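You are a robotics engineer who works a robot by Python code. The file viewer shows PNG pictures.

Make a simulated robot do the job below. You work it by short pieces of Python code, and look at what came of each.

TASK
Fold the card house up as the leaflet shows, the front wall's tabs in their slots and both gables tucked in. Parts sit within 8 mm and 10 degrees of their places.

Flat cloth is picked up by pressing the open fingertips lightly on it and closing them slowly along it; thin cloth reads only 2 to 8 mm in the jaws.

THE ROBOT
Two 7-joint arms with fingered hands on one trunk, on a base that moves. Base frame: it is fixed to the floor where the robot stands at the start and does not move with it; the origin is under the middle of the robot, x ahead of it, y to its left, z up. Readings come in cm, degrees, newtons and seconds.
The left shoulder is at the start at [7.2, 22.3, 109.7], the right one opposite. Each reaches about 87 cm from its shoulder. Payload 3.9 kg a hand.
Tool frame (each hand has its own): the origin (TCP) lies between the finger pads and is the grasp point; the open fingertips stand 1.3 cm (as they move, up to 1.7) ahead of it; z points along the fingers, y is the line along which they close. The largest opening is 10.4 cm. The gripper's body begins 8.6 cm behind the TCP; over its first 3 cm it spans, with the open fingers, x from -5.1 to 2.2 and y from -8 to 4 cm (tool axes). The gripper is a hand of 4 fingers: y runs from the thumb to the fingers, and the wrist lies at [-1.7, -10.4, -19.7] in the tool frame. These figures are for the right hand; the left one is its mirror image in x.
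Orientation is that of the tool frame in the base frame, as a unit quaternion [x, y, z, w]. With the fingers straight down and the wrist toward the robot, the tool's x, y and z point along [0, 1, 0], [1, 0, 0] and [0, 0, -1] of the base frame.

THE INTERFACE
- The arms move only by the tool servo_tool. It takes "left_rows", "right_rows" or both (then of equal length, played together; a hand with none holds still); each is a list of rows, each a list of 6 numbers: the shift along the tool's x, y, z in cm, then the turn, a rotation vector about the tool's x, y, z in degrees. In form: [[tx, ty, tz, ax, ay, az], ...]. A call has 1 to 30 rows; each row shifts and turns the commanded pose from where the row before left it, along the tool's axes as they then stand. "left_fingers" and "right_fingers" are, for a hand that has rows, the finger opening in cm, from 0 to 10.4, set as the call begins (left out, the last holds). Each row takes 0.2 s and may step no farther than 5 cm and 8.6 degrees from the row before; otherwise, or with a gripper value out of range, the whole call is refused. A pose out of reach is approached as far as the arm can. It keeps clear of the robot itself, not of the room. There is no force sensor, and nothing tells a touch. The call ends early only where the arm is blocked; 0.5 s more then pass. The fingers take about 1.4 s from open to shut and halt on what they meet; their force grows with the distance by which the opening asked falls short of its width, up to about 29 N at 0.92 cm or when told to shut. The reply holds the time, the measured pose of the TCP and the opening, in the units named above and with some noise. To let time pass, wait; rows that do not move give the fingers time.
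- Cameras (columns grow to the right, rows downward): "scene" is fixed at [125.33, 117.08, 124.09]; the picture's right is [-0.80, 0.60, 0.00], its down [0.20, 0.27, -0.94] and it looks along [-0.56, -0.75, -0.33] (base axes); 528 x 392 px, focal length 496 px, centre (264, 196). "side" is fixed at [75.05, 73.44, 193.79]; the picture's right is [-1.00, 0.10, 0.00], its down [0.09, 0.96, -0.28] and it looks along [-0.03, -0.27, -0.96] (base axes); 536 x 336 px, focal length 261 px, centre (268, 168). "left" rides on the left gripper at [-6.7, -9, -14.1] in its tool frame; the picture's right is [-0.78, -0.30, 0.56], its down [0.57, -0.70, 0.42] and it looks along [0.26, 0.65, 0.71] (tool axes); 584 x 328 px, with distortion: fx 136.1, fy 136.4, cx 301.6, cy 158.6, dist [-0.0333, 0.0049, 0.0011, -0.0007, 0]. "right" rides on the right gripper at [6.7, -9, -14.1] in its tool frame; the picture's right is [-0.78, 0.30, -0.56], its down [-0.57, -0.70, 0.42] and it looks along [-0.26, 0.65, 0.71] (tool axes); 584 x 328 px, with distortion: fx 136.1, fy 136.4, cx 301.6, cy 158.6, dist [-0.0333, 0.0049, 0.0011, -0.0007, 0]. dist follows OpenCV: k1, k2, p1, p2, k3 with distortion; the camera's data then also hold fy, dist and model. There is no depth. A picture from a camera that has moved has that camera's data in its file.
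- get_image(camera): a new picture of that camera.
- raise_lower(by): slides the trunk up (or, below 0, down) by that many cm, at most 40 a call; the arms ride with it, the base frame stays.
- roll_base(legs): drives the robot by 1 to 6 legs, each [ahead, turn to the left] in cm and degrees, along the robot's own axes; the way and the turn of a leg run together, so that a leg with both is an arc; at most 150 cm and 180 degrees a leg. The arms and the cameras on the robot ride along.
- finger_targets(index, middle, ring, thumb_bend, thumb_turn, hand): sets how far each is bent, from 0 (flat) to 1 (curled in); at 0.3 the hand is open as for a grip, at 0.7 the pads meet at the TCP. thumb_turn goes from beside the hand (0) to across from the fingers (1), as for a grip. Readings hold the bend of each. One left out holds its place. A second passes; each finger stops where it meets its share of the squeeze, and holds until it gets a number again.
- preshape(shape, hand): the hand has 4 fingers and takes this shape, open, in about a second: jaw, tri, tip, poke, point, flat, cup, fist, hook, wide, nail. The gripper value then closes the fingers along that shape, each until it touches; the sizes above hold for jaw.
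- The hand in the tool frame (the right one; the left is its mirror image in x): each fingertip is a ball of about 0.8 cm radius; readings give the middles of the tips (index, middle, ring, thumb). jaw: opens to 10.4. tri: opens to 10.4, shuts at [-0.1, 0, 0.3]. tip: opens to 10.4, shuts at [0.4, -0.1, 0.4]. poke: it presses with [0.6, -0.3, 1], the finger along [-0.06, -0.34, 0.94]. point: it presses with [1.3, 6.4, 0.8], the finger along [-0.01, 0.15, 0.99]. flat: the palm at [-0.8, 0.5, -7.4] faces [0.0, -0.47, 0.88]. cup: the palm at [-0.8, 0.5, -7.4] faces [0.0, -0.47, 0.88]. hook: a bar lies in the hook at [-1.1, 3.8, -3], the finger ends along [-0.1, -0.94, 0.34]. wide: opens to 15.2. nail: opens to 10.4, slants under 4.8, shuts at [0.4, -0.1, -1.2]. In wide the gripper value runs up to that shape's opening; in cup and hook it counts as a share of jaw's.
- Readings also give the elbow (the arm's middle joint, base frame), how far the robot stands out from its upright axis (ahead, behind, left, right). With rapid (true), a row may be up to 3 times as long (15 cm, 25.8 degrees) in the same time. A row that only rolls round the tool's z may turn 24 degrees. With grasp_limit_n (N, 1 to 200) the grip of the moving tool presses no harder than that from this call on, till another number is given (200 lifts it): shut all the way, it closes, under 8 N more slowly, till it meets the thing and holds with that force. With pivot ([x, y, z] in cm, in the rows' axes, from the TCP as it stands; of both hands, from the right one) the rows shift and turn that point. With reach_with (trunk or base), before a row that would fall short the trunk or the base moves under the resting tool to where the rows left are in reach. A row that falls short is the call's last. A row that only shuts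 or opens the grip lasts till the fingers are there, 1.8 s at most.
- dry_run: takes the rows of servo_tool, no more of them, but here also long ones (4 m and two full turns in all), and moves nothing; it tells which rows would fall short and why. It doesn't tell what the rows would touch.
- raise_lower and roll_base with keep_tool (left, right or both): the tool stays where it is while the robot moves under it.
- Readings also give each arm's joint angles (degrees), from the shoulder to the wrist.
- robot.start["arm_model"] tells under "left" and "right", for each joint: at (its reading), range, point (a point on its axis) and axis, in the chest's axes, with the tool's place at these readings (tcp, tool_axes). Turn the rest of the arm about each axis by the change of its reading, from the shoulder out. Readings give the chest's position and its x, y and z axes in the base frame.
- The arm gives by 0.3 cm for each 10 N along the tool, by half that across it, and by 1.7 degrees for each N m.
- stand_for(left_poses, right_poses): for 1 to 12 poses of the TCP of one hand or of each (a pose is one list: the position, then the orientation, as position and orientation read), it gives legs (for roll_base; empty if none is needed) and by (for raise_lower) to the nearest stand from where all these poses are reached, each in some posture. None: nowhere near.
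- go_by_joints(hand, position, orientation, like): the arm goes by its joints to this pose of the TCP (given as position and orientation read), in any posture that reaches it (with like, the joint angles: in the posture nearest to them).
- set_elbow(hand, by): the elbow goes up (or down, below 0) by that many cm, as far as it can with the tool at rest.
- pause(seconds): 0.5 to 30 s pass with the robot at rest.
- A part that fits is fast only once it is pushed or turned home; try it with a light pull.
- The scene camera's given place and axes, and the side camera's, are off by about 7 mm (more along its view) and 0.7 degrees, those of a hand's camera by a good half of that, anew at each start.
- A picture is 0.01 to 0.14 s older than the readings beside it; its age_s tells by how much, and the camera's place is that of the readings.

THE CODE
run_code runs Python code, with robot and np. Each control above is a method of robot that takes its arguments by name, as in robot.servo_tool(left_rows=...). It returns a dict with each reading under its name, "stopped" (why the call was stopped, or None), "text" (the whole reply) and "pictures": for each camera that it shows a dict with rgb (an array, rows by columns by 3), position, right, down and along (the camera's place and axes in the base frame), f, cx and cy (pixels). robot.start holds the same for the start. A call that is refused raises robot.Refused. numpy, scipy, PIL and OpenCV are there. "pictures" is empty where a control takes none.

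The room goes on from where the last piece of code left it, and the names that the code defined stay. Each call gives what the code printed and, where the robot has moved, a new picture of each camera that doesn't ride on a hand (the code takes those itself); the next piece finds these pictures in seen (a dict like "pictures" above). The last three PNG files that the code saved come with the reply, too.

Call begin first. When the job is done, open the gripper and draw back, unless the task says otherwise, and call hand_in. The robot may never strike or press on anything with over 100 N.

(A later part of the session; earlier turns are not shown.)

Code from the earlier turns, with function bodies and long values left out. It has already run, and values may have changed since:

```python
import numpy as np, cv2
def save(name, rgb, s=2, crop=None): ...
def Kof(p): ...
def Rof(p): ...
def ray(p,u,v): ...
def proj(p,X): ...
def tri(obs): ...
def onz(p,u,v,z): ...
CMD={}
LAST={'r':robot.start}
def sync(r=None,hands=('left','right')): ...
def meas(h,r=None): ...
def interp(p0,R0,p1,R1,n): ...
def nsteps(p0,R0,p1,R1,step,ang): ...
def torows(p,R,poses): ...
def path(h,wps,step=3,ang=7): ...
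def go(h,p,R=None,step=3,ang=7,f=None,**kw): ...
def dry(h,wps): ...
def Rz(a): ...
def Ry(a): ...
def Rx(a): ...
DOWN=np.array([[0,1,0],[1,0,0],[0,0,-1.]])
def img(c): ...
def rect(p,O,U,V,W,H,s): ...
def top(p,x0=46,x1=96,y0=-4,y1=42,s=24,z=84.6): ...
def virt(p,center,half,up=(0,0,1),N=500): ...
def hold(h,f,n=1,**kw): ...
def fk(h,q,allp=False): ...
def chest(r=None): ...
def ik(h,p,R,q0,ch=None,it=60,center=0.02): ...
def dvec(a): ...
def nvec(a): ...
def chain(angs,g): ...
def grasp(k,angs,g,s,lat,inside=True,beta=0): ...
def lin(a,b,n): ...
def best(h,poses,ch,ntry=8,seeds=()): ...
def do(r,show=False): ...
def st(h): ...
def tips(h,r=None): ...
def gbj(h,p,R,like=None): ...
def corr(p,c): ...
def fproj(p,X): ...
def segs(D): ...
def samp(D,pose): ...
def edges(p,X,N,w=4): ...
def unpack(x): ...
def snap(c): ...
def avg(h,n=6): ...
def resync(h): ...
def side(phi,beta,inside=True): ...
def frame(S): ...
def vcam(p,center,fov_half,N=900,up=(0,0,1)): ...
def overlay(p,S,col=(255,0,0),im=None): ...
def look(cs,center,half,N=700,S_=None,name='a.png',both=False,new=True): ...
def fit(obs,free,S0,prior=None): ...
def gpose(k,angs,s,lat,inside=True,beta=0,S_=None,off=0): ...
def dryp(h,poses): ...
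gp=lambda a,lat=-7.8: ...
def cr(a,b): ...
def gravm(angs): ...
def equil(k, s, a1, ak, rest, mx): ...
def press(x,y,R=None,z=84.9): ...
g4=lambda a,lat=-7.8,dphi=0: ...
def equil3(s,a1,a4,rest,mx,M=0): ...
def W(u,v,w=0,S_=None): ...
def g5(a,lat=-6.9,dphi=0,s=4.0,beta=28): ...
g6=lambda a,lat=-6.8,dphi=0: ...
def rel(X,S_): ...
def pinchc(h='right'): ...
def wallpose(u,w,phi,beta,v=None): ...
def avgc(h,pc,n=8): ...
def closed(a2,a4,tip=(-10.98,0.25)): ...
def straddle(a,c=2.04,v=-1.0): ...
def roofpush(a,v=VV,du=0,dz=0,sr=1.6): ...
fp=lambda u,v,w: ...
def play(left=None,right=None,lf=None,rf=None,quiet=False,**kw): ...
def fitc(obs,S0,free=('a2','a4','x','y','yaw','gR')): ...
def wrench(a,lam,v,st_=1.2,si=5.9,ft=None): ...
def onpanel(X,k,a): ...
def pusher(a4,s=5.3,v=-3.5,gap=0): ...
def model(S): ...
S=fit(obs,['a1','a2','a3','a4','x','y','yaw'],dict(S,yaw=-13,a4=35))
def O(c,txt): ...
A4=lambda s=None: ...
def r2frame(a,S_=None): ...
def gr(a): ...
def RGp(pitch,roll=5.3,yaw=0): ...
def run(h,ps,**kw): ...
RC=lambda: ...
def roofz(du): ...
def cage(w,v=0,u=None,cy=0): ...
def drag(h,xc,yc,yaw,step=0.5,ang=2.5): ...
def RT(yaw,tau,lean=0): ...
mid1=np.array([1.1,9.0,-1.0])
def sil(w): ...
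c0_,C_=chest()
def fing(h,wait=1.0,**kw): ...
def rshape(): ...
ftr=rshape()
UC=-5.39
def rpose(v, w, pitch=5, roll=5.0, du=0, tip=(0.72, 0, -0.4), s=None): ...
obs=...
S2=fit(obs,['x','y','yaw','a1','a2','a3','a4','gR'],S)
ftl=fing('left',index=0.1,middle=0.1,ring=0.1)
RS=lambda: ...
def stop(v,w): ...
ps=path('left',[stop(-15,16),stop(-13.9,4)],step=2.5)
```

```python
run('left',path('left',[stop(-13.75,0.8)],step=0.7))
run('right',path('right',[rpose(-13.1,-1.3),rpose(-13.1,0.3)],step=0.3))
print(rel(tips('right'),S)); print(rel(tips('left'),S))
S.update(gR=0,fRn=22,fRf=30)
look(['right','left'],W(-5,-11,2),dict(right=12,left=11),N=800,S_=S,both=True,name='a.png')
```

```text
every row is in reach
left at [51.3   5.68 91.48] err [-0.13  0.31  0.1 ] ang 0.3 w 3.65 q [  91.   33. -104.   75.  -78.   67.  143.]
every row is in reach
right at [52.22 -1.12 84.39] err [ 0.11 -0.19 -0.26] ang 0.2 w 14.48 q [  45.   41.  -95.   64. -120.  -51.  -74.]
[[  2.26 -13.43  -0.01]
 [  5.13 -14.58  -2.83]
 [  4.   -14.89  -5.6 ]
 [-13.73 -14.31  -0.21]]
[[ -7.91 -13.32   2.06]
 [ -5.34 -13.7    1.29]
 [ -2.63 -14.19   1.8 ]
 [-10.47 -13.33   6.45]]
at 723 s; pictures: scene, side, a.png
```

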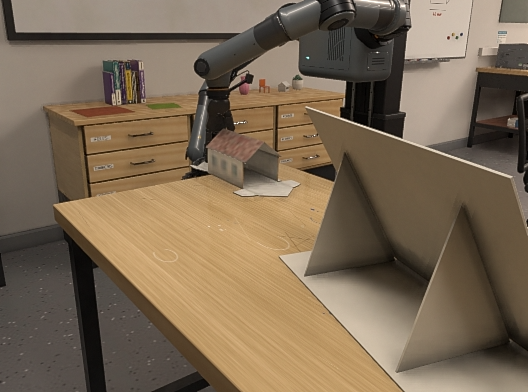

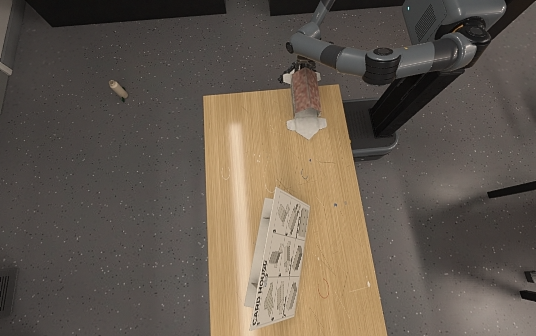

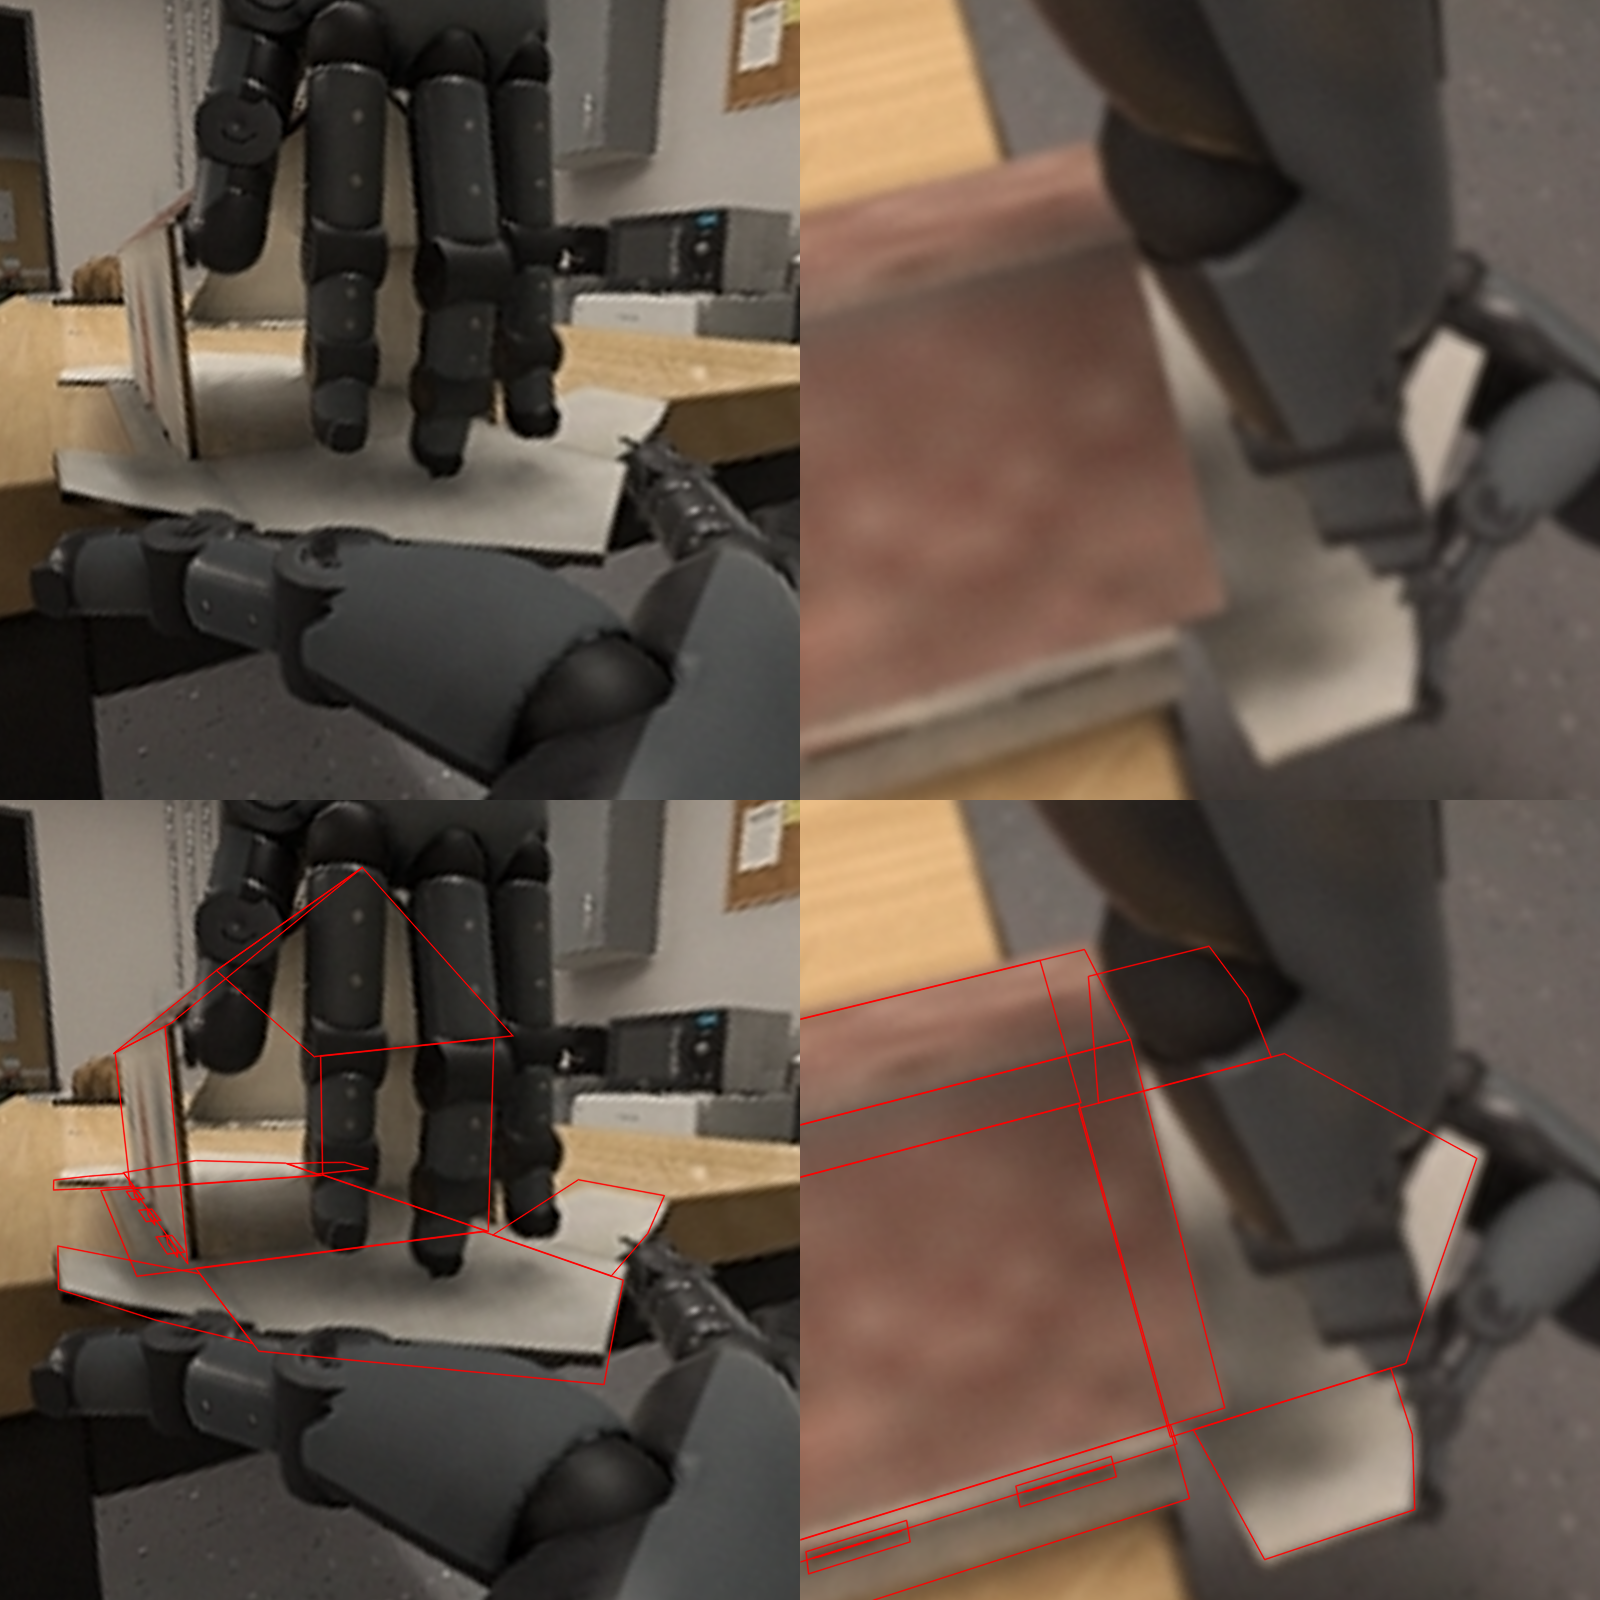

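```python
run('right',path('right',[rpose(-13.1,-1.8,pitch=8)],step=0.5))
run('left',path('left',[stop(-13.75,1.8)],step=0.7))
ftl=fing('left',middle=0.28); print(ftl)
RS=lambda:RT(S['yaw']-92,42,-1.5)
ms=(ftl[0]+ftl[2])/2; print((ftl-ms)@RS().T)
def stop(v,w,du=0): return W(UC+du,v,w)-RS()@ms,RS()
run('left',path('left',[stop(-13.9,0.6,-0.2)],step=0.5))
print(rel(tips('left'),S))
run('right',path('right',[rpose(-12.6,-1.5,pitch=16,du=-0.3),rpose(-12.6,0.8,pitch=14,du=-0.3)],step=0.3))
print(rel(tips('right'),S)); print(rel(tips('left'),S))
S.update(gR=0,fRn=35,fRf=40)
look(['right','left'],W(-5,-11,2),dict(right=12,left=11),N=800,S_=S,both=True,name='a.png')
```

```text
every row is in reach
right at [52.21 -0.94 82.58] err [ 0.1  -0.05  0.  ] ang 0.3 w 14.39 q [  44.   36.  -95.   56. -121.  -56.  -70.]
every row is in reach
left at [51.47  5.56 92.24] err [ 0.04  0.19 -0.14] ang 0.2 w 3.65 q [  92.   34. -103.   75.  -78.   68.  143.]
[[-1.52  8.36 -1.15]
 [ 1.12  6.43  0.39]
 [ 3.8   9.31 -1.81]
 [-4.04  5.6  -4.66]]
[[-2.64  0.66  0.12]
 [ 0.09  3.04  0.22]
 [ 2.64 -0.66 -0.12]
 [-5.08  0.45  4.63]]
every row is in reach
left at [51.13  5.54 90.41] err [-0.03  0.14 -0.05] ang 0.2 w 3.68 q [  90.   33. -104.   73.  -78.   67.  143.]
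[[ -8.28 -13.13   0.65]
 [ -5.59 -10.63   0.88]
 [ -2.98 -14.37   0.4 ]
 [-10.72 -13.39   5.15]]
every row is in reach
right at [51.91 -0.28 85.08] err [ 0.09  0.04 -0.15] ang 0.6 w 14.63 q [  43.   36.  -93.   58. -120.  -58.  -69.]
[[  1.99 -12.8    0.5 ]
 [  4.79 -13.4   -2.47]
 [  3.63 -13.27  -5.25]
 [-14.   -13.51   0.54]]
[[ -8.14 -13.15   0.85]
 [ -5.46 -10.64   1.08]
 [ -2.7  -14.93   0.78]
 [-10.61 -13.36   5.35]]
at 731 s; pictures: scene, side, a.png
```

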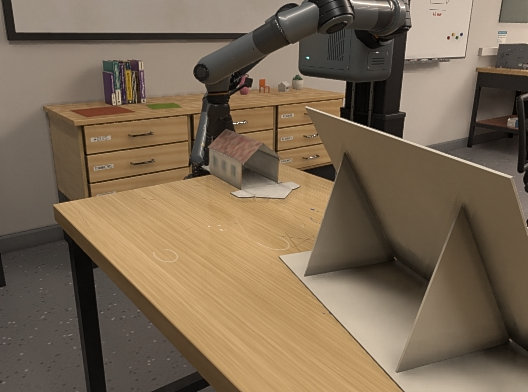

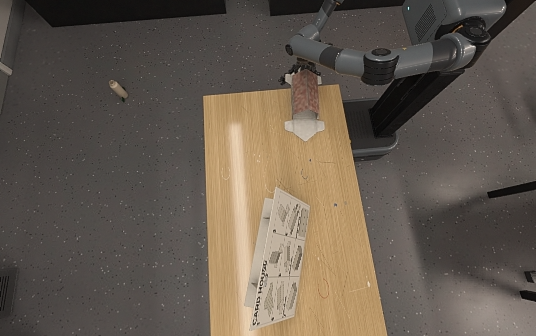

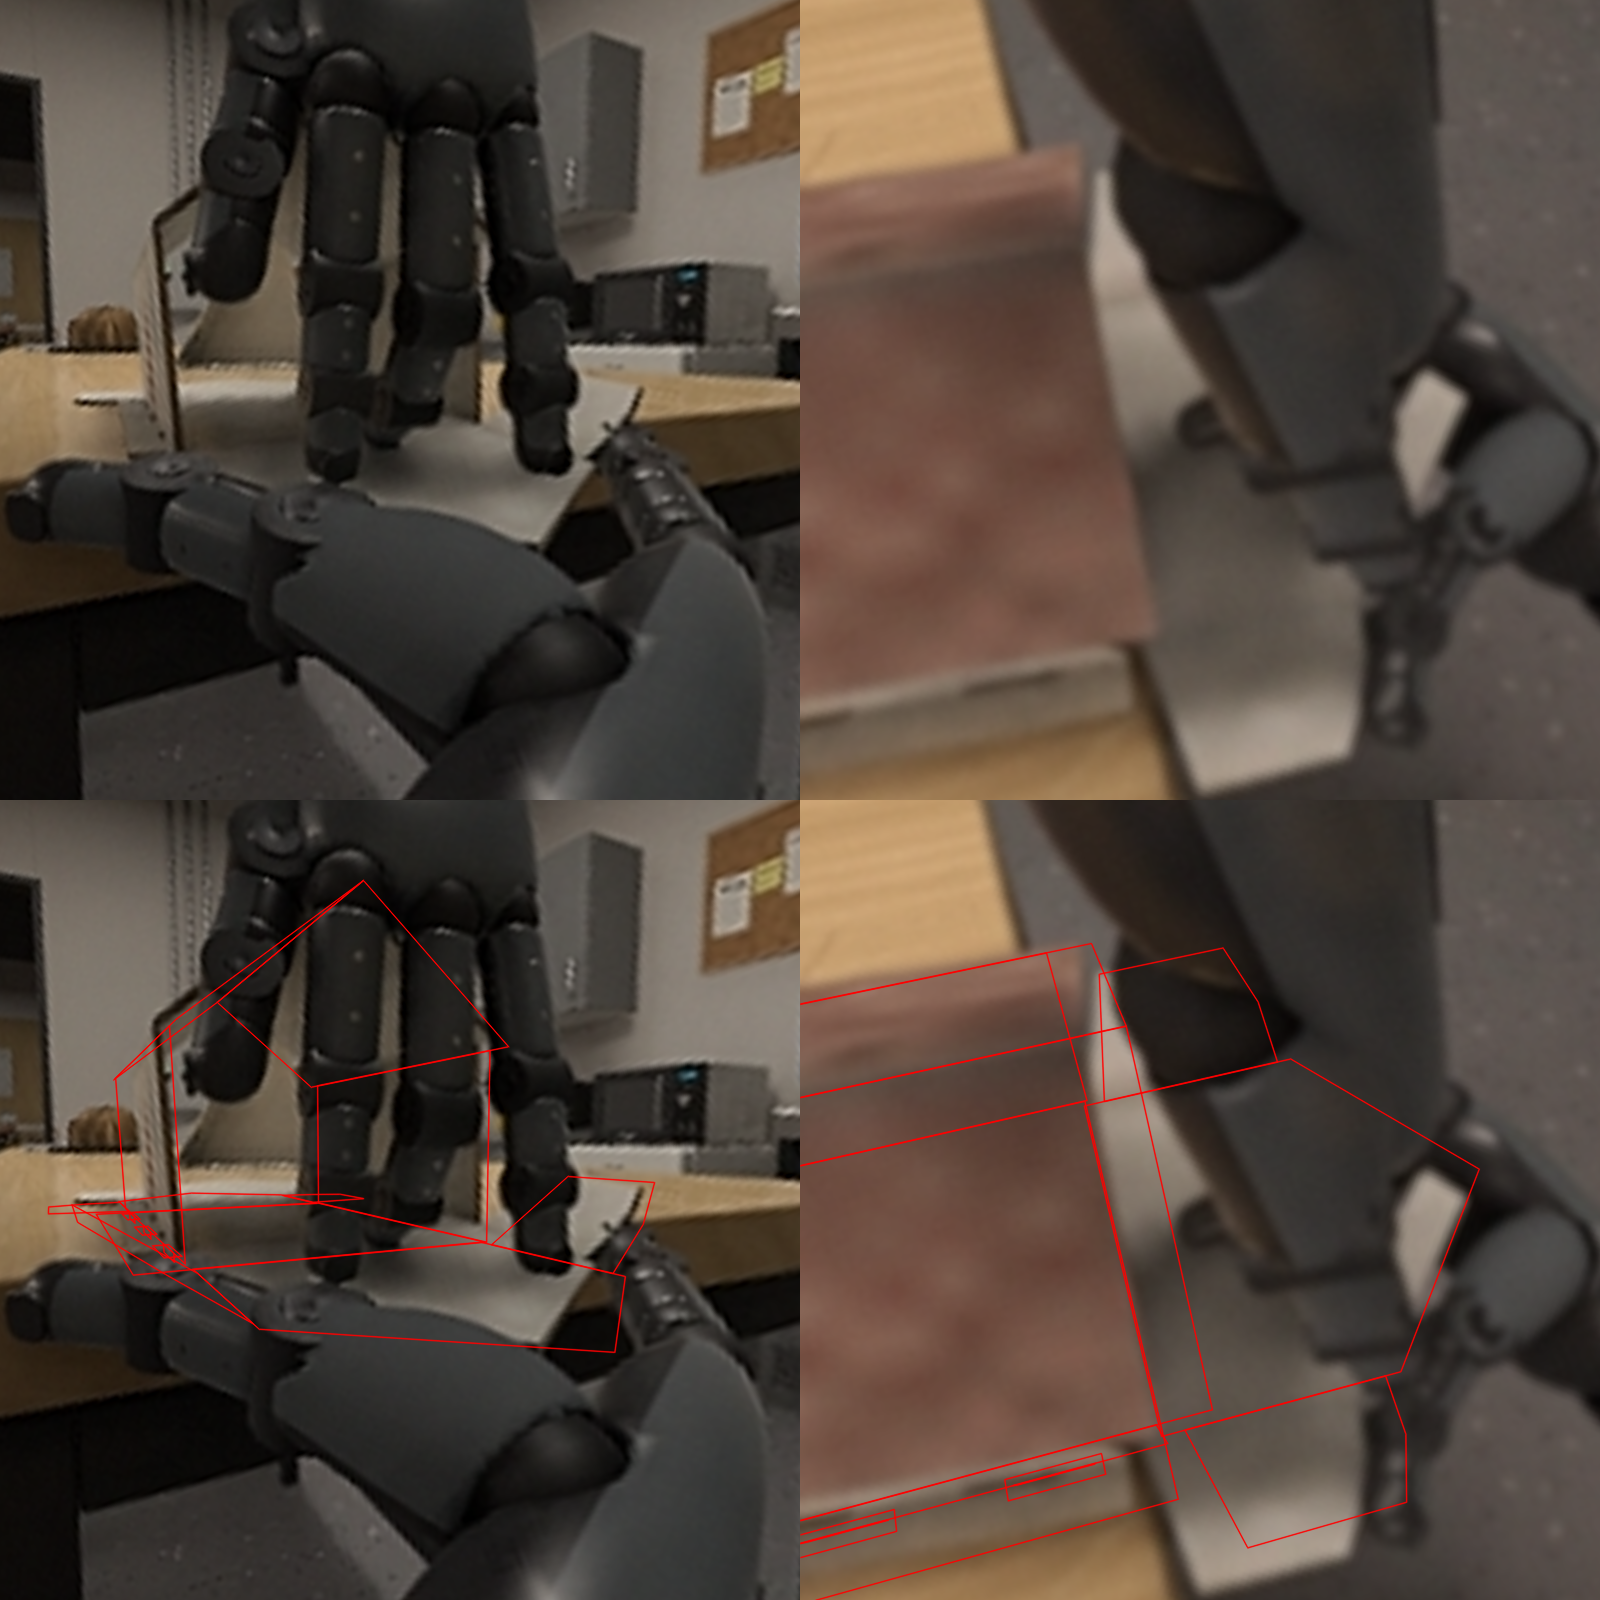

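```python
run('right',path('right',[rpose(-13.0,-2.2,pitch=10,du=-0.3)],step=0.4))
run('right',path('right',[rpose(-17,-3,pitch=5)],step=2))
run('left',path('left',[stop(-14.2,3),stop(-15,17)],step=2))
do(robot.preshape(shape='wide',hand='left')); do(robot.pause(seconds=1.5))
run('left',path('left',[((52,10,111),RT(-120,10)),((52,11,103),RT(-185,0))],step=3))
run('right',path('right',[rpose(-21,2,pitch=0)],step=2))
S.update(gR=-3,fRn=0,fRf=5)
look(['right','scene'],W(-5,-4,4),dict(right=15,scene=18),N=800,S_=S,both=True,name='a.png')
```

```text
every row is in reach
right at [51.89 -0.87 81.99] err [ 0.08 -0.11 -0.2 ] ang 0.2 w 14.41 q [  42.   34.  -94.   52. -122.  -58.  -68.]
every row is in reach
right at [52.16 -4.8  81.41] err [0.12 0.03 0.06] ang 0.3 w 14.41 q [  43.   39.  -96.   55. -123.  -56.  -69.]
every row is in reach
left at [ 51.49   4.44 106.83] err [ 0.15  0.14 -0.03] ang 0.1 w 3.68 q [103.  40. -96.  78. -70.  82. 142.]
every row is in reach
left at [ 51.99  11.06 103.02] err [-0.01  0.06  0.02] ang 0.5 w 15.17 q [ 85.  41. -88.  62. -61. 110.  32.]
every row is in reach
right at [52.05 -8.75 86.28] err [ 0.08  0.14 -0.03] ang 0.3 w 14.41 q [  48.   54.  -98.   72. -122.  -50.  -72.]
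at 744 s; pictures: scene, side, a.png
```

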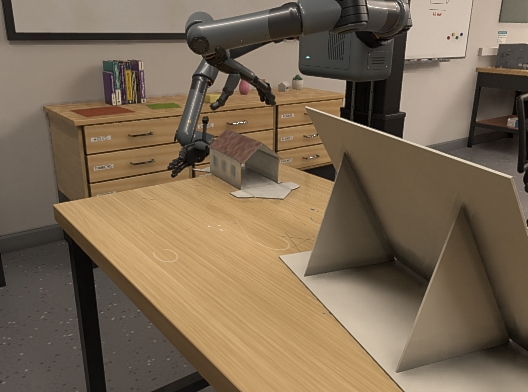

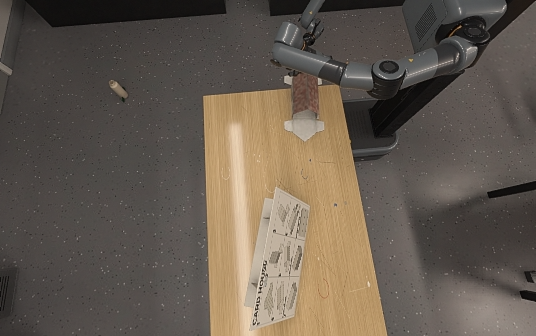

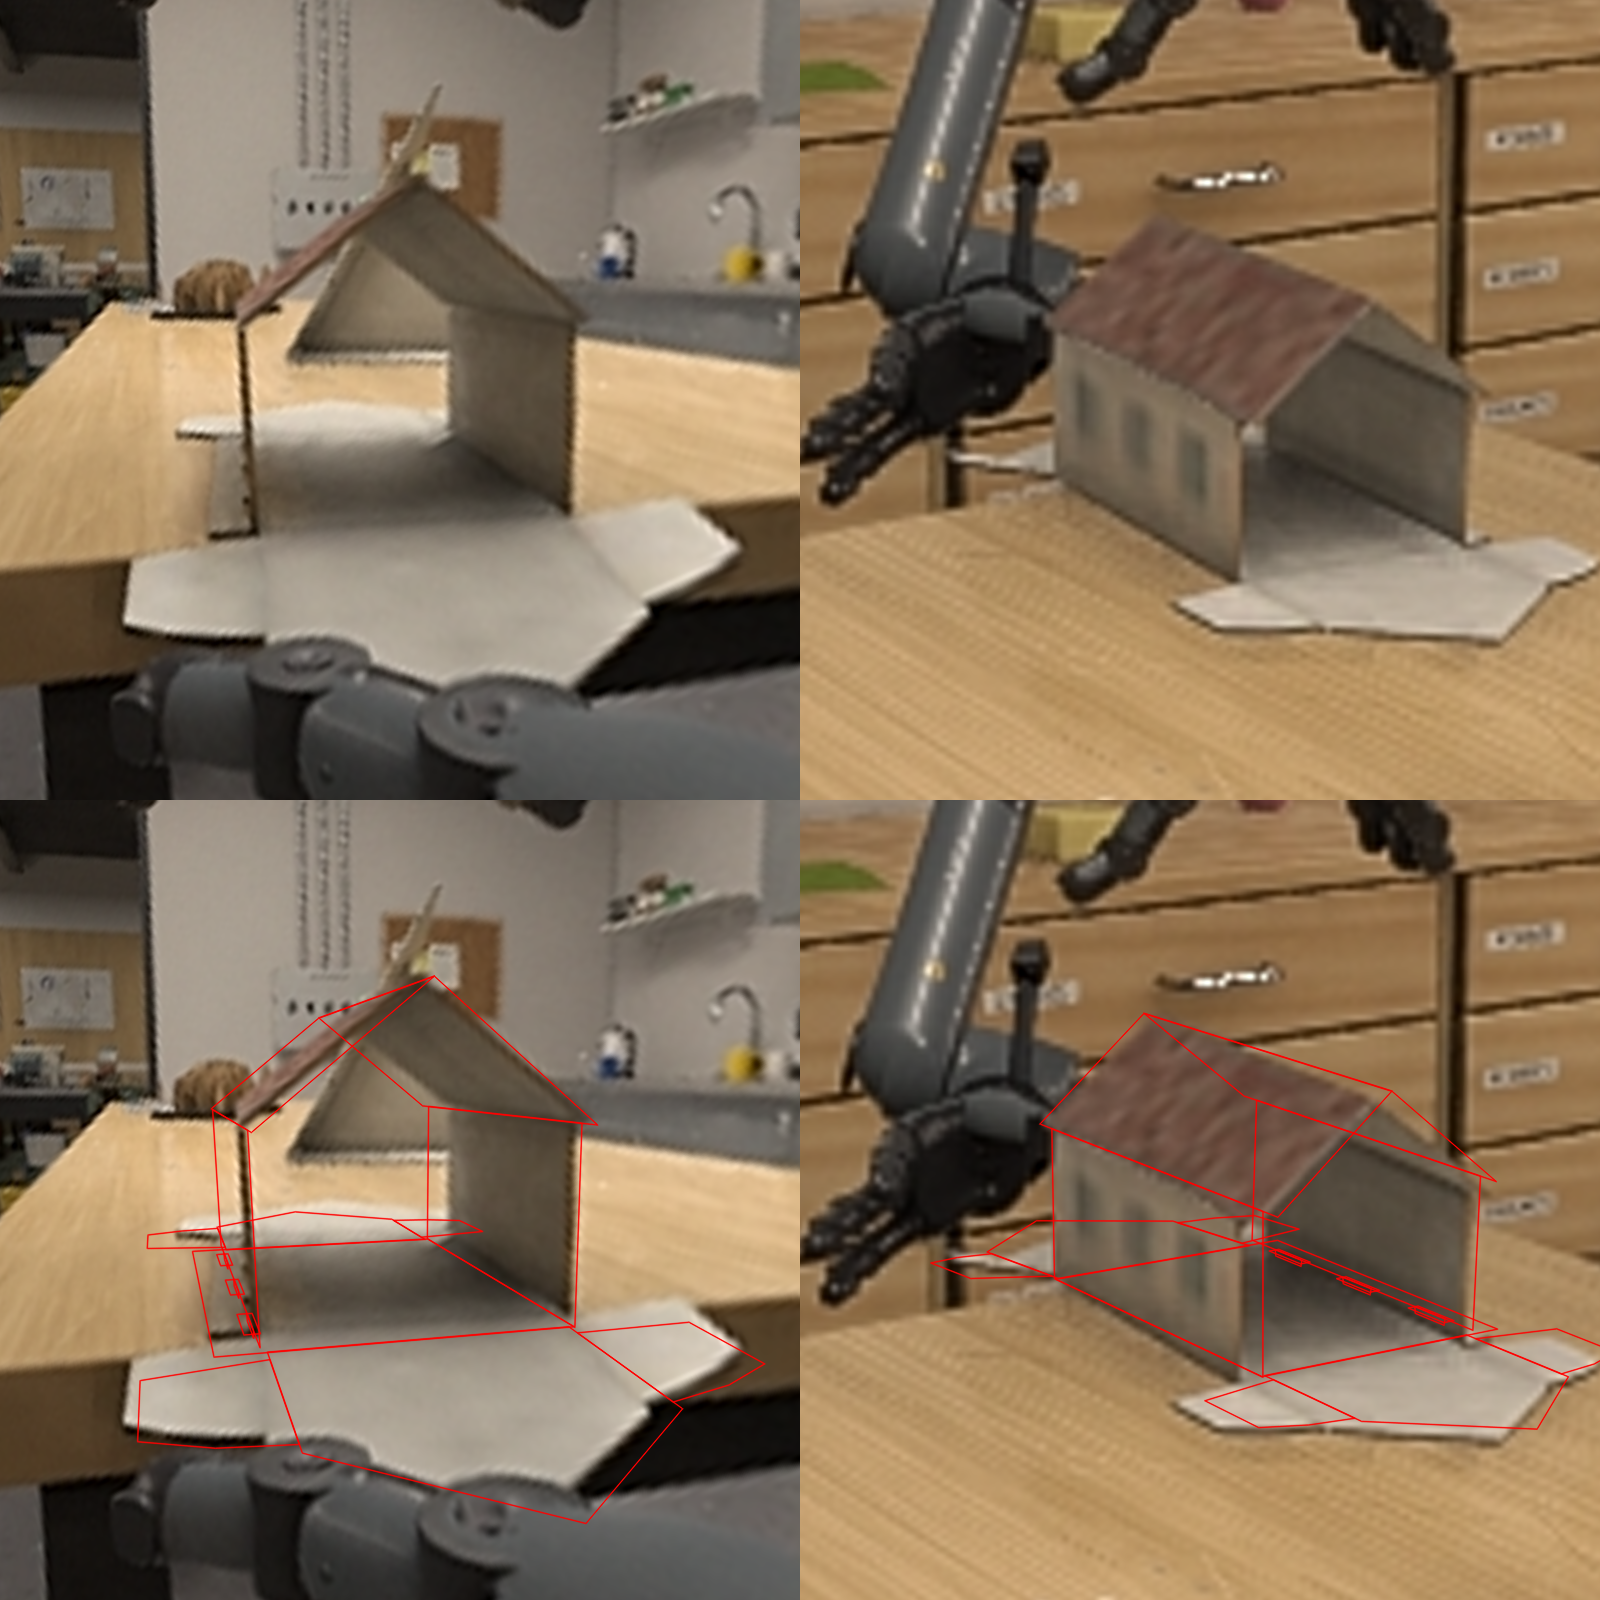

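```python
obs=O('right','r11R 418 180;r10R 586 318;r21R 238 324;bw0R 570 513;fw1R 255 530;gRf1 650 604;fRnc 123 622;fRnb 132 560;fRfc 742 545;fRfb 678 500;bw1L 449 305;bw0L 450 436;fLnb 178 434')+O('scene','r10R 247 322;r11R 358 217;r11L 570 298;r10L 454 424;bw0L 440 582;bw0R 256 478;fLfb 374 605;fLfc 420 630;gLap 700 640;r21L 685 388;fw1L 667 542')
S2=fit(obs,['x','y','yaw','a1','a2','a3','a4','gR','fRf'],S); S.update(S2)
def takecage(v=-3.0,lim=4,yawoff=-180):
    global RC
    RC=lambda:Rz(S['yaw']+yawoff)@DOWN
    hold('left',13.8,grasp_limit_n=200)
    run('left',path('left',[cage(14,u=-5.45,v=v),cage(6.1,u=-5.45,v=v)],step=1.5))
    r=hold('left',10.0,n=2,grasp_limit_n=lim); print(r['left_grip_width']); print(rel(tips('left'),S))
takecage(-3.0,3)
drag('left',52.4,11.3,0)
look(['right','scene'],W(-5,-4,4),dict(right=15,scene=18),N=800,S_=S,both=True,name='a.png')
```

```text
{'x': 58.43, 'y': 11.98, 'yaw': -5.85, 'a1': 89.98, 'a2': 50.72, 'a3': 77.92, 'a4': 53.73, 'gR': -3.58, 'fRf': 16.23} res [0.09 0.19 0.05 0.39 0.09 0.09 0.1  0.16 0.1  0.07 0.08 0.04 0.36 0.13
 0.1  0.14 0.07 0.11 0.2  0.08 0.21 0.2  0.14 0.14]
every row is in reach
left at [52.72  9.77 91.07] err [ 0.02  0.22 -0.06] ang 0.7 w 13.8 q [ 77.  30. -92.  48. -65. 102.  26.]
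12.38
[[-11.95  -1.57   6.16]
 [-11.98  -3.93   6.  ]
 [-11.74  -6.28   6.23]
 [  1.72  -2.66   6.3 ]]
every row is in reach
left at [52.28  8.58 91.14] err [-0.12  0.28  0.01] ang 0.3 w 12.05 q [ 76.  30. -91.  49. -63. 101.  31.]
at 750 s; pictures: scene, side, a.png
```

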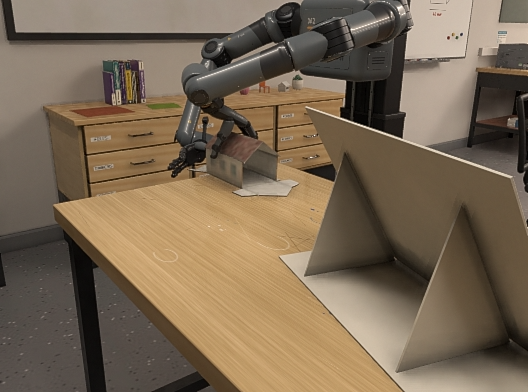

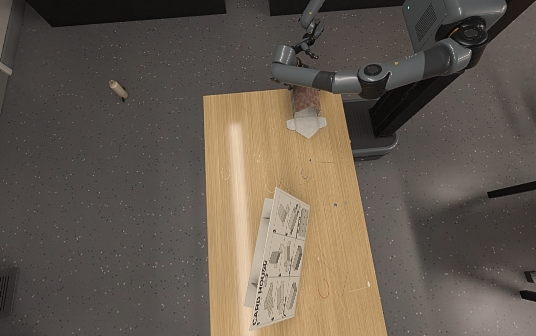

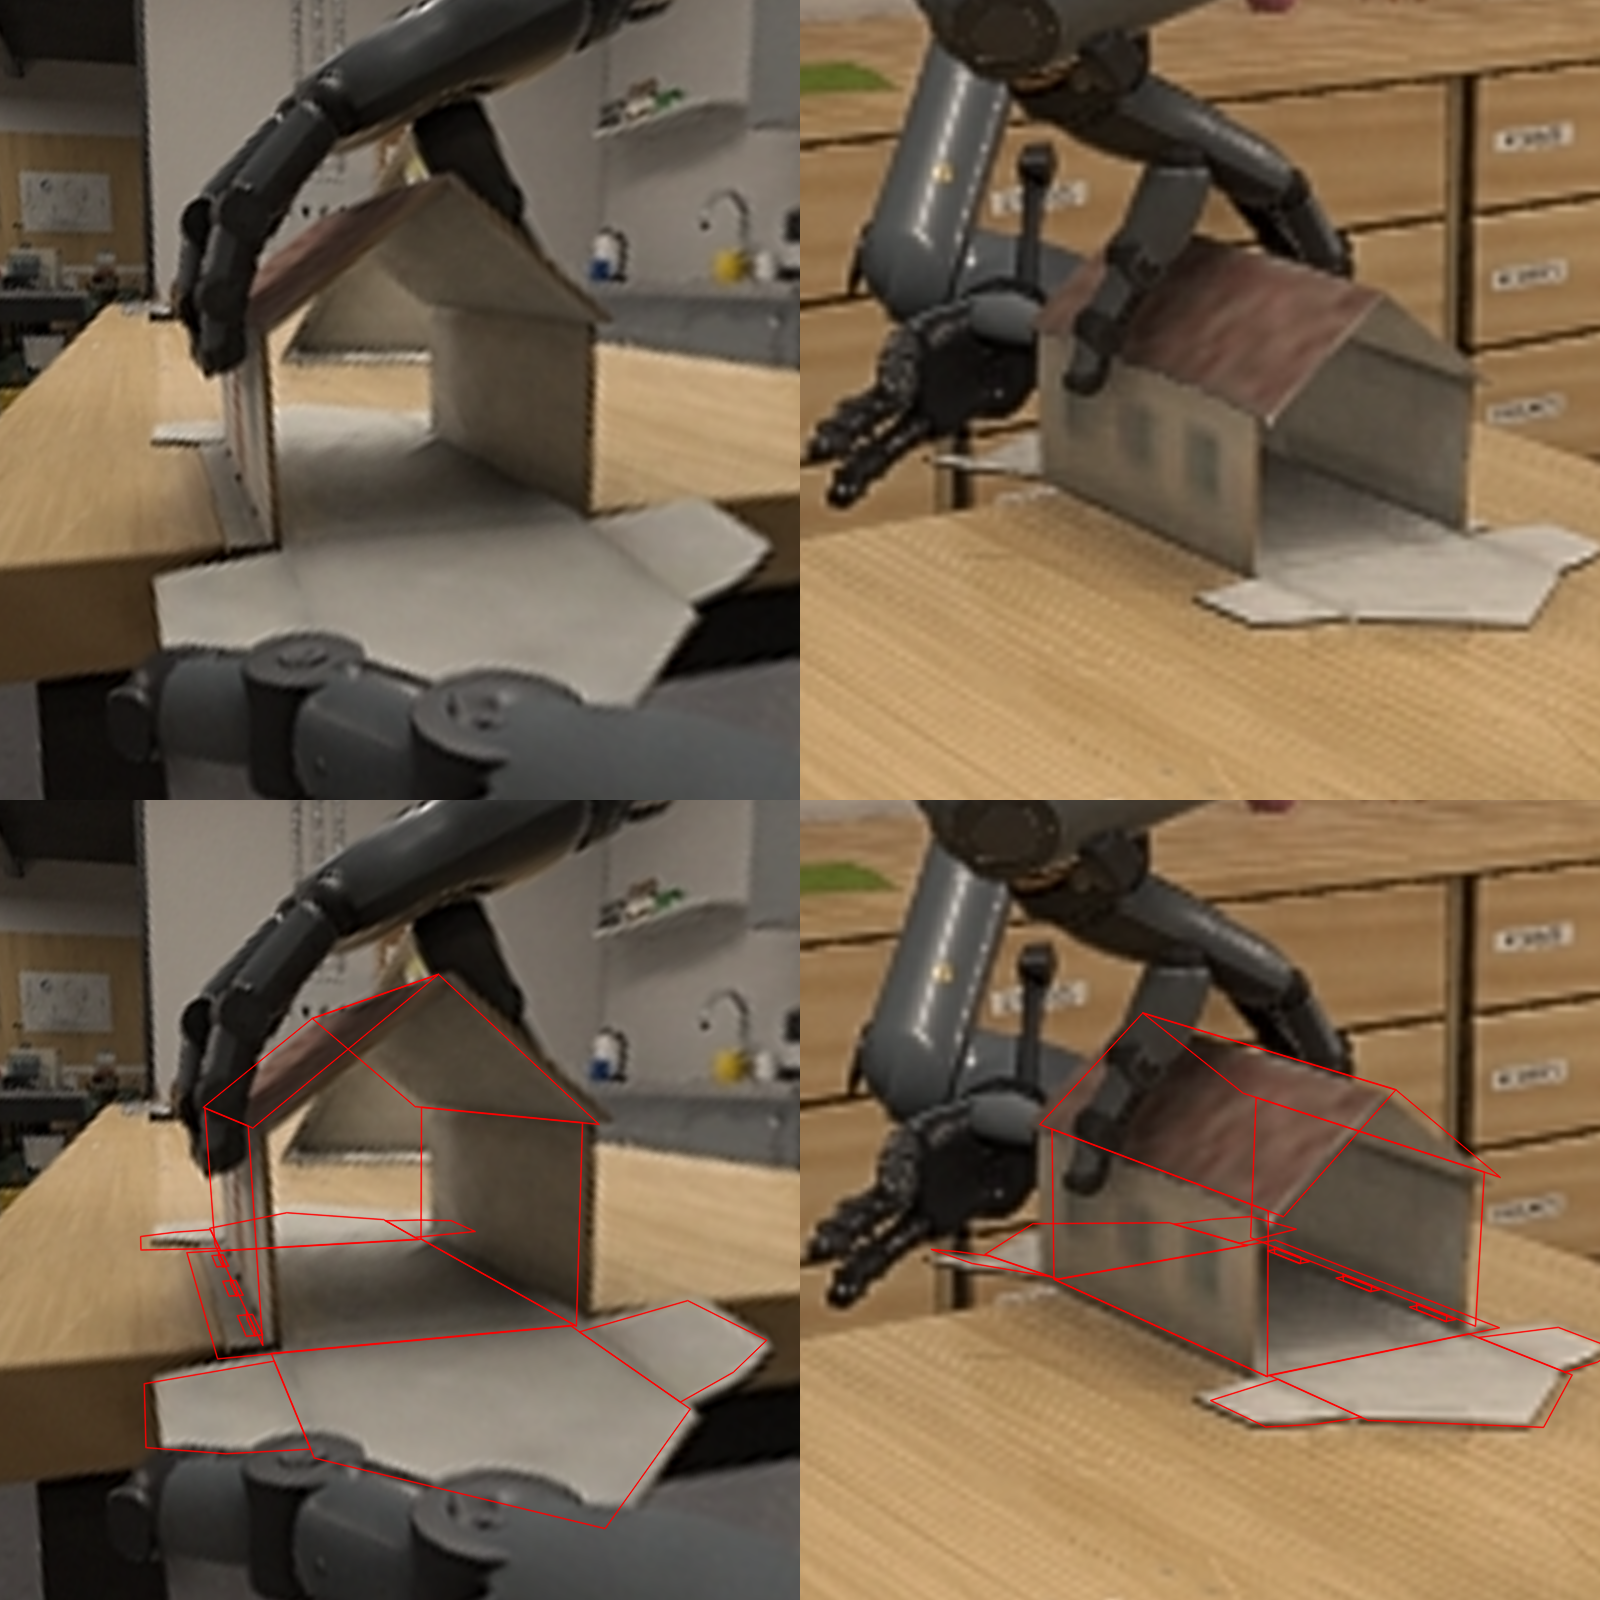

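```python
S['x']+=0.38; S['y']+=0.1
p,R=CMD['left']; play(left=[(p+[0,0,-0.15],R),(p+[0,0,-0.3],R)],lf=10.0,grasp_limit_n=4.5)
ftr=np.array(LAST['r']['right_fingertips']); print(ftr)
def fpose(which,a,s=2.7,h=2.9,g=0,gap=0,yaw=None,pitch=10,roll=5):
    sg=1 if which=='f' else -1; u0=-0.17 if which=='f' else -10.6
    yaw=(33 if which=='f' else -50) if yaw is None else yaw
    ar=np.radians(a); gr_=np.radians(g); r_=0.92+gap
    X=s*np.cos(ar)+r_*np.sin(ar); Z=s*np.sin(ar)-r_*np.cos(ar)
    v=-8.45-(h*np.cos(gr_)-Z*np.sin(gr_)); w=h*np.sin(gr_)+Z*np.cos(gr_)
    R=Rz(S['yaw']+yaw)@RGp(pitch,roll)
    return W(u0+sg*X,v,w)-R@ftr[0 if which=='f' else 3],R
p0=fpose('f',0,gap=1.6,h=12); p1=fpose('f',0,gap=1.6)
run('right',path('right',[p0,p1],step=2))
run('right',path('right',[fpose('f',0,gap=0.2),fpose('f',20,g=2),fpose('f',40,g=6),fpose('f',55,g=7)],step=0.3))
print(rel(tips('right'),S))
S.update(gR=7,fRf=55)
look(['right','left'],W(-3,-11,2),dict(right=11,left=11),N=800,S_=S,both=True,name='a.png')
```

```text
left at [52.28  8.57 91.1 ] err [-0.12  0.27  0.27] ang 0.5 w 11.39 q [ 76.  29. -91.  48. -63. 101.  31.]
[[ 1.41  7.44 -0.51]
 [-1.09 10.61 -1.92]
 [-3.91  9.72 -2.48]
 [ 0.01 -8.39 -1.49]]
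right hand would fall short: row 5, 6, 11 (row 5: the arm is stretched; short by 0.8 cm and 4.0 degrees; the last pose is in reach with the trunk moved by -15.0 cm; with reach_with the robot looks for a place from which the rows are in reach)
Traceback (most recent call last):
  File "code120", line 13, in <module>
    run('right',path('right',[p0,p1],step=2))
    ~~~^^^^^^^^^^^^^^^^^^^^^^^^^^^^^^^^^^^^^^
  File "code104", line 2, in run
    if not dryp(h,ps): raise RuntimeError('dry')
                       ^^^^^^^^^^^^^^^^^^^^^^^^^
RuntimeError: dry
at 751 s; pictures: scene, side
```

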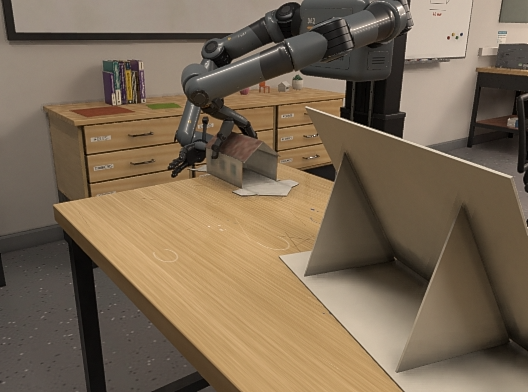

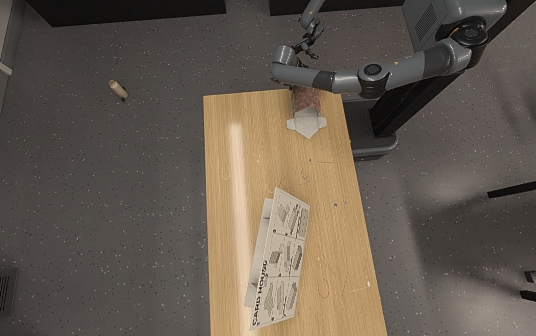

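```python
c0_,C_=chest(); qr=LAST['r']['right_joint angles']; ql=LAST['r']['left_joint angles']
for dz in(-5,-8,-11):
    ch=(c0_+[0,0,dz],C_)
    for nm,ps in(('far',[fpose('f',0,gap=1.6,h=10,pitch=6),fpose('f',0,gap=1.6,pitch=6),fpose('f',100,pitch=6)]),('near',[fpose('n',0,gap=1.6,h=10,pitch=6),fpose('n',0,gap=1.6,pitch=6),fpose('n',100,pitch=6)])):
        b=best('right',ps,ch,ntry=0,seeds=[qr]); print(dz,nm,[(x[0],x[1].astype(int).tolist()) for x in b[:2]])
    b=best('left',[CMD['left'],(CMD['left'][0]+[0,0,10],CMD['left'][1])],ch,ntry=0,seeds=[ql]); print('  left',[(x[0],x[2].astype(int).tolist()) for x in b[:1]])
```

```text
-5 far []
-5 near [(31, [12, 45, -69, 86, -84, -62, -125])]
  left [(10, [96, 39, -102, 60, -45, 105, 35])]
-8 far [(26, [61, 31, -117, 28, -137, -89, -34])]
-8 near [(28, [14, 49, -71, 93, -79, -63, -129])]
  left [(8, [99, 40, -103, 60, -43, 107, 35])]
-11 far [(27, [67, 38, -117, 40, -137, -85, -36])]
-11 near [(25, [17, 53, -73, 99, -75, -65, -133])]
  left [(6, [103, 40, -104, 60, -40, 109, 35])]
at 751 s; pictures: none, as the robot has not moved
```

```python
r=do(robot.raise_lower(by=-8,keep_tool='both')); st('left'); st('right'); print(CMD['left'][0],CMD['right'][0],chest()[0])
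```

```text
left [52.23  8.55 91.13] q [83.3, 35.2, -89.7, 56.1, -58.7, 105.7, 35.6] el [37.37, 28.65, 117.19] w 11.39
right [51.98 -8.77 86.31] q [55.5, 66.0, -98.3, 89.1, -118.0, -43.8, -73.2] el [26.23, -44.93, 111.38] w 14.41
[52.4   8.3  90.83] [51.97 -8.89 86.31] [ -0.01  -0.14 116.62]
at 752 s; pictures: scene, side
```

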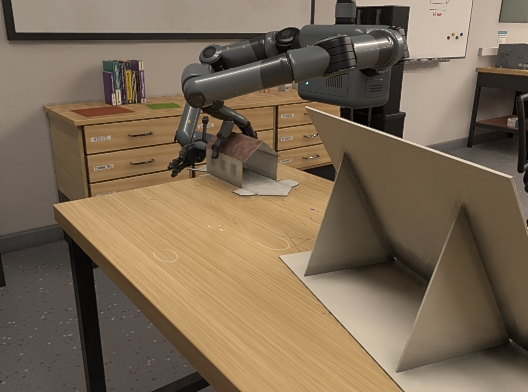

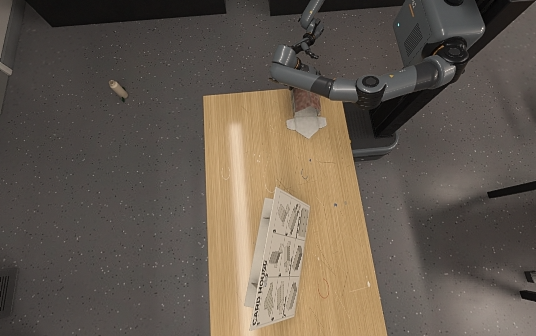

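```python
resync('right')
FP=lambda w,a,**k:fpose(w,a,**dict(dict(pitch=6),**k))
p0=FP('f',0,gap=1.6,h=11); p1=FP('f',0,gap=1.6)
run('right',path('right',[p0,p1],step=2))
run('right',path('right',[FP('f',0,gap=0.2),FP('f',20,g=2),FP('f',40,g=6),FP('f',55,g=7)],step=0.3))
print(rel(tips('right'),S))
S.update(gR=7,fRf=55)
look(['right','left'],W(-3,-11,2),dict(right=11,left=11),N=800,S_=S,both=True,name='a.png')
```

```text
every row is in reach
right at [54.29 -3.47 81.78] err [ 0.17  0.09 -0.03] ang 0.5 w 14.41 q [  63.   29. -111.   35. -141.  -79.  -36.]
every row is in reach
right at [53.69 -3.4  86.23] err [-0.03 -0.06 -0.13] ang 0.4 w 14.95 q [  70.   38. -112.   52. -139.  -73.  -38.]
[[  2.73 -11.18   1.93]
 [  5.17 -10.52  -1.  ]
 [  4.38 -11.39  -3.77]
 [-10.69 -20.66   1.8 ]]
at 762 s; pictures: scene, side, a.png
```

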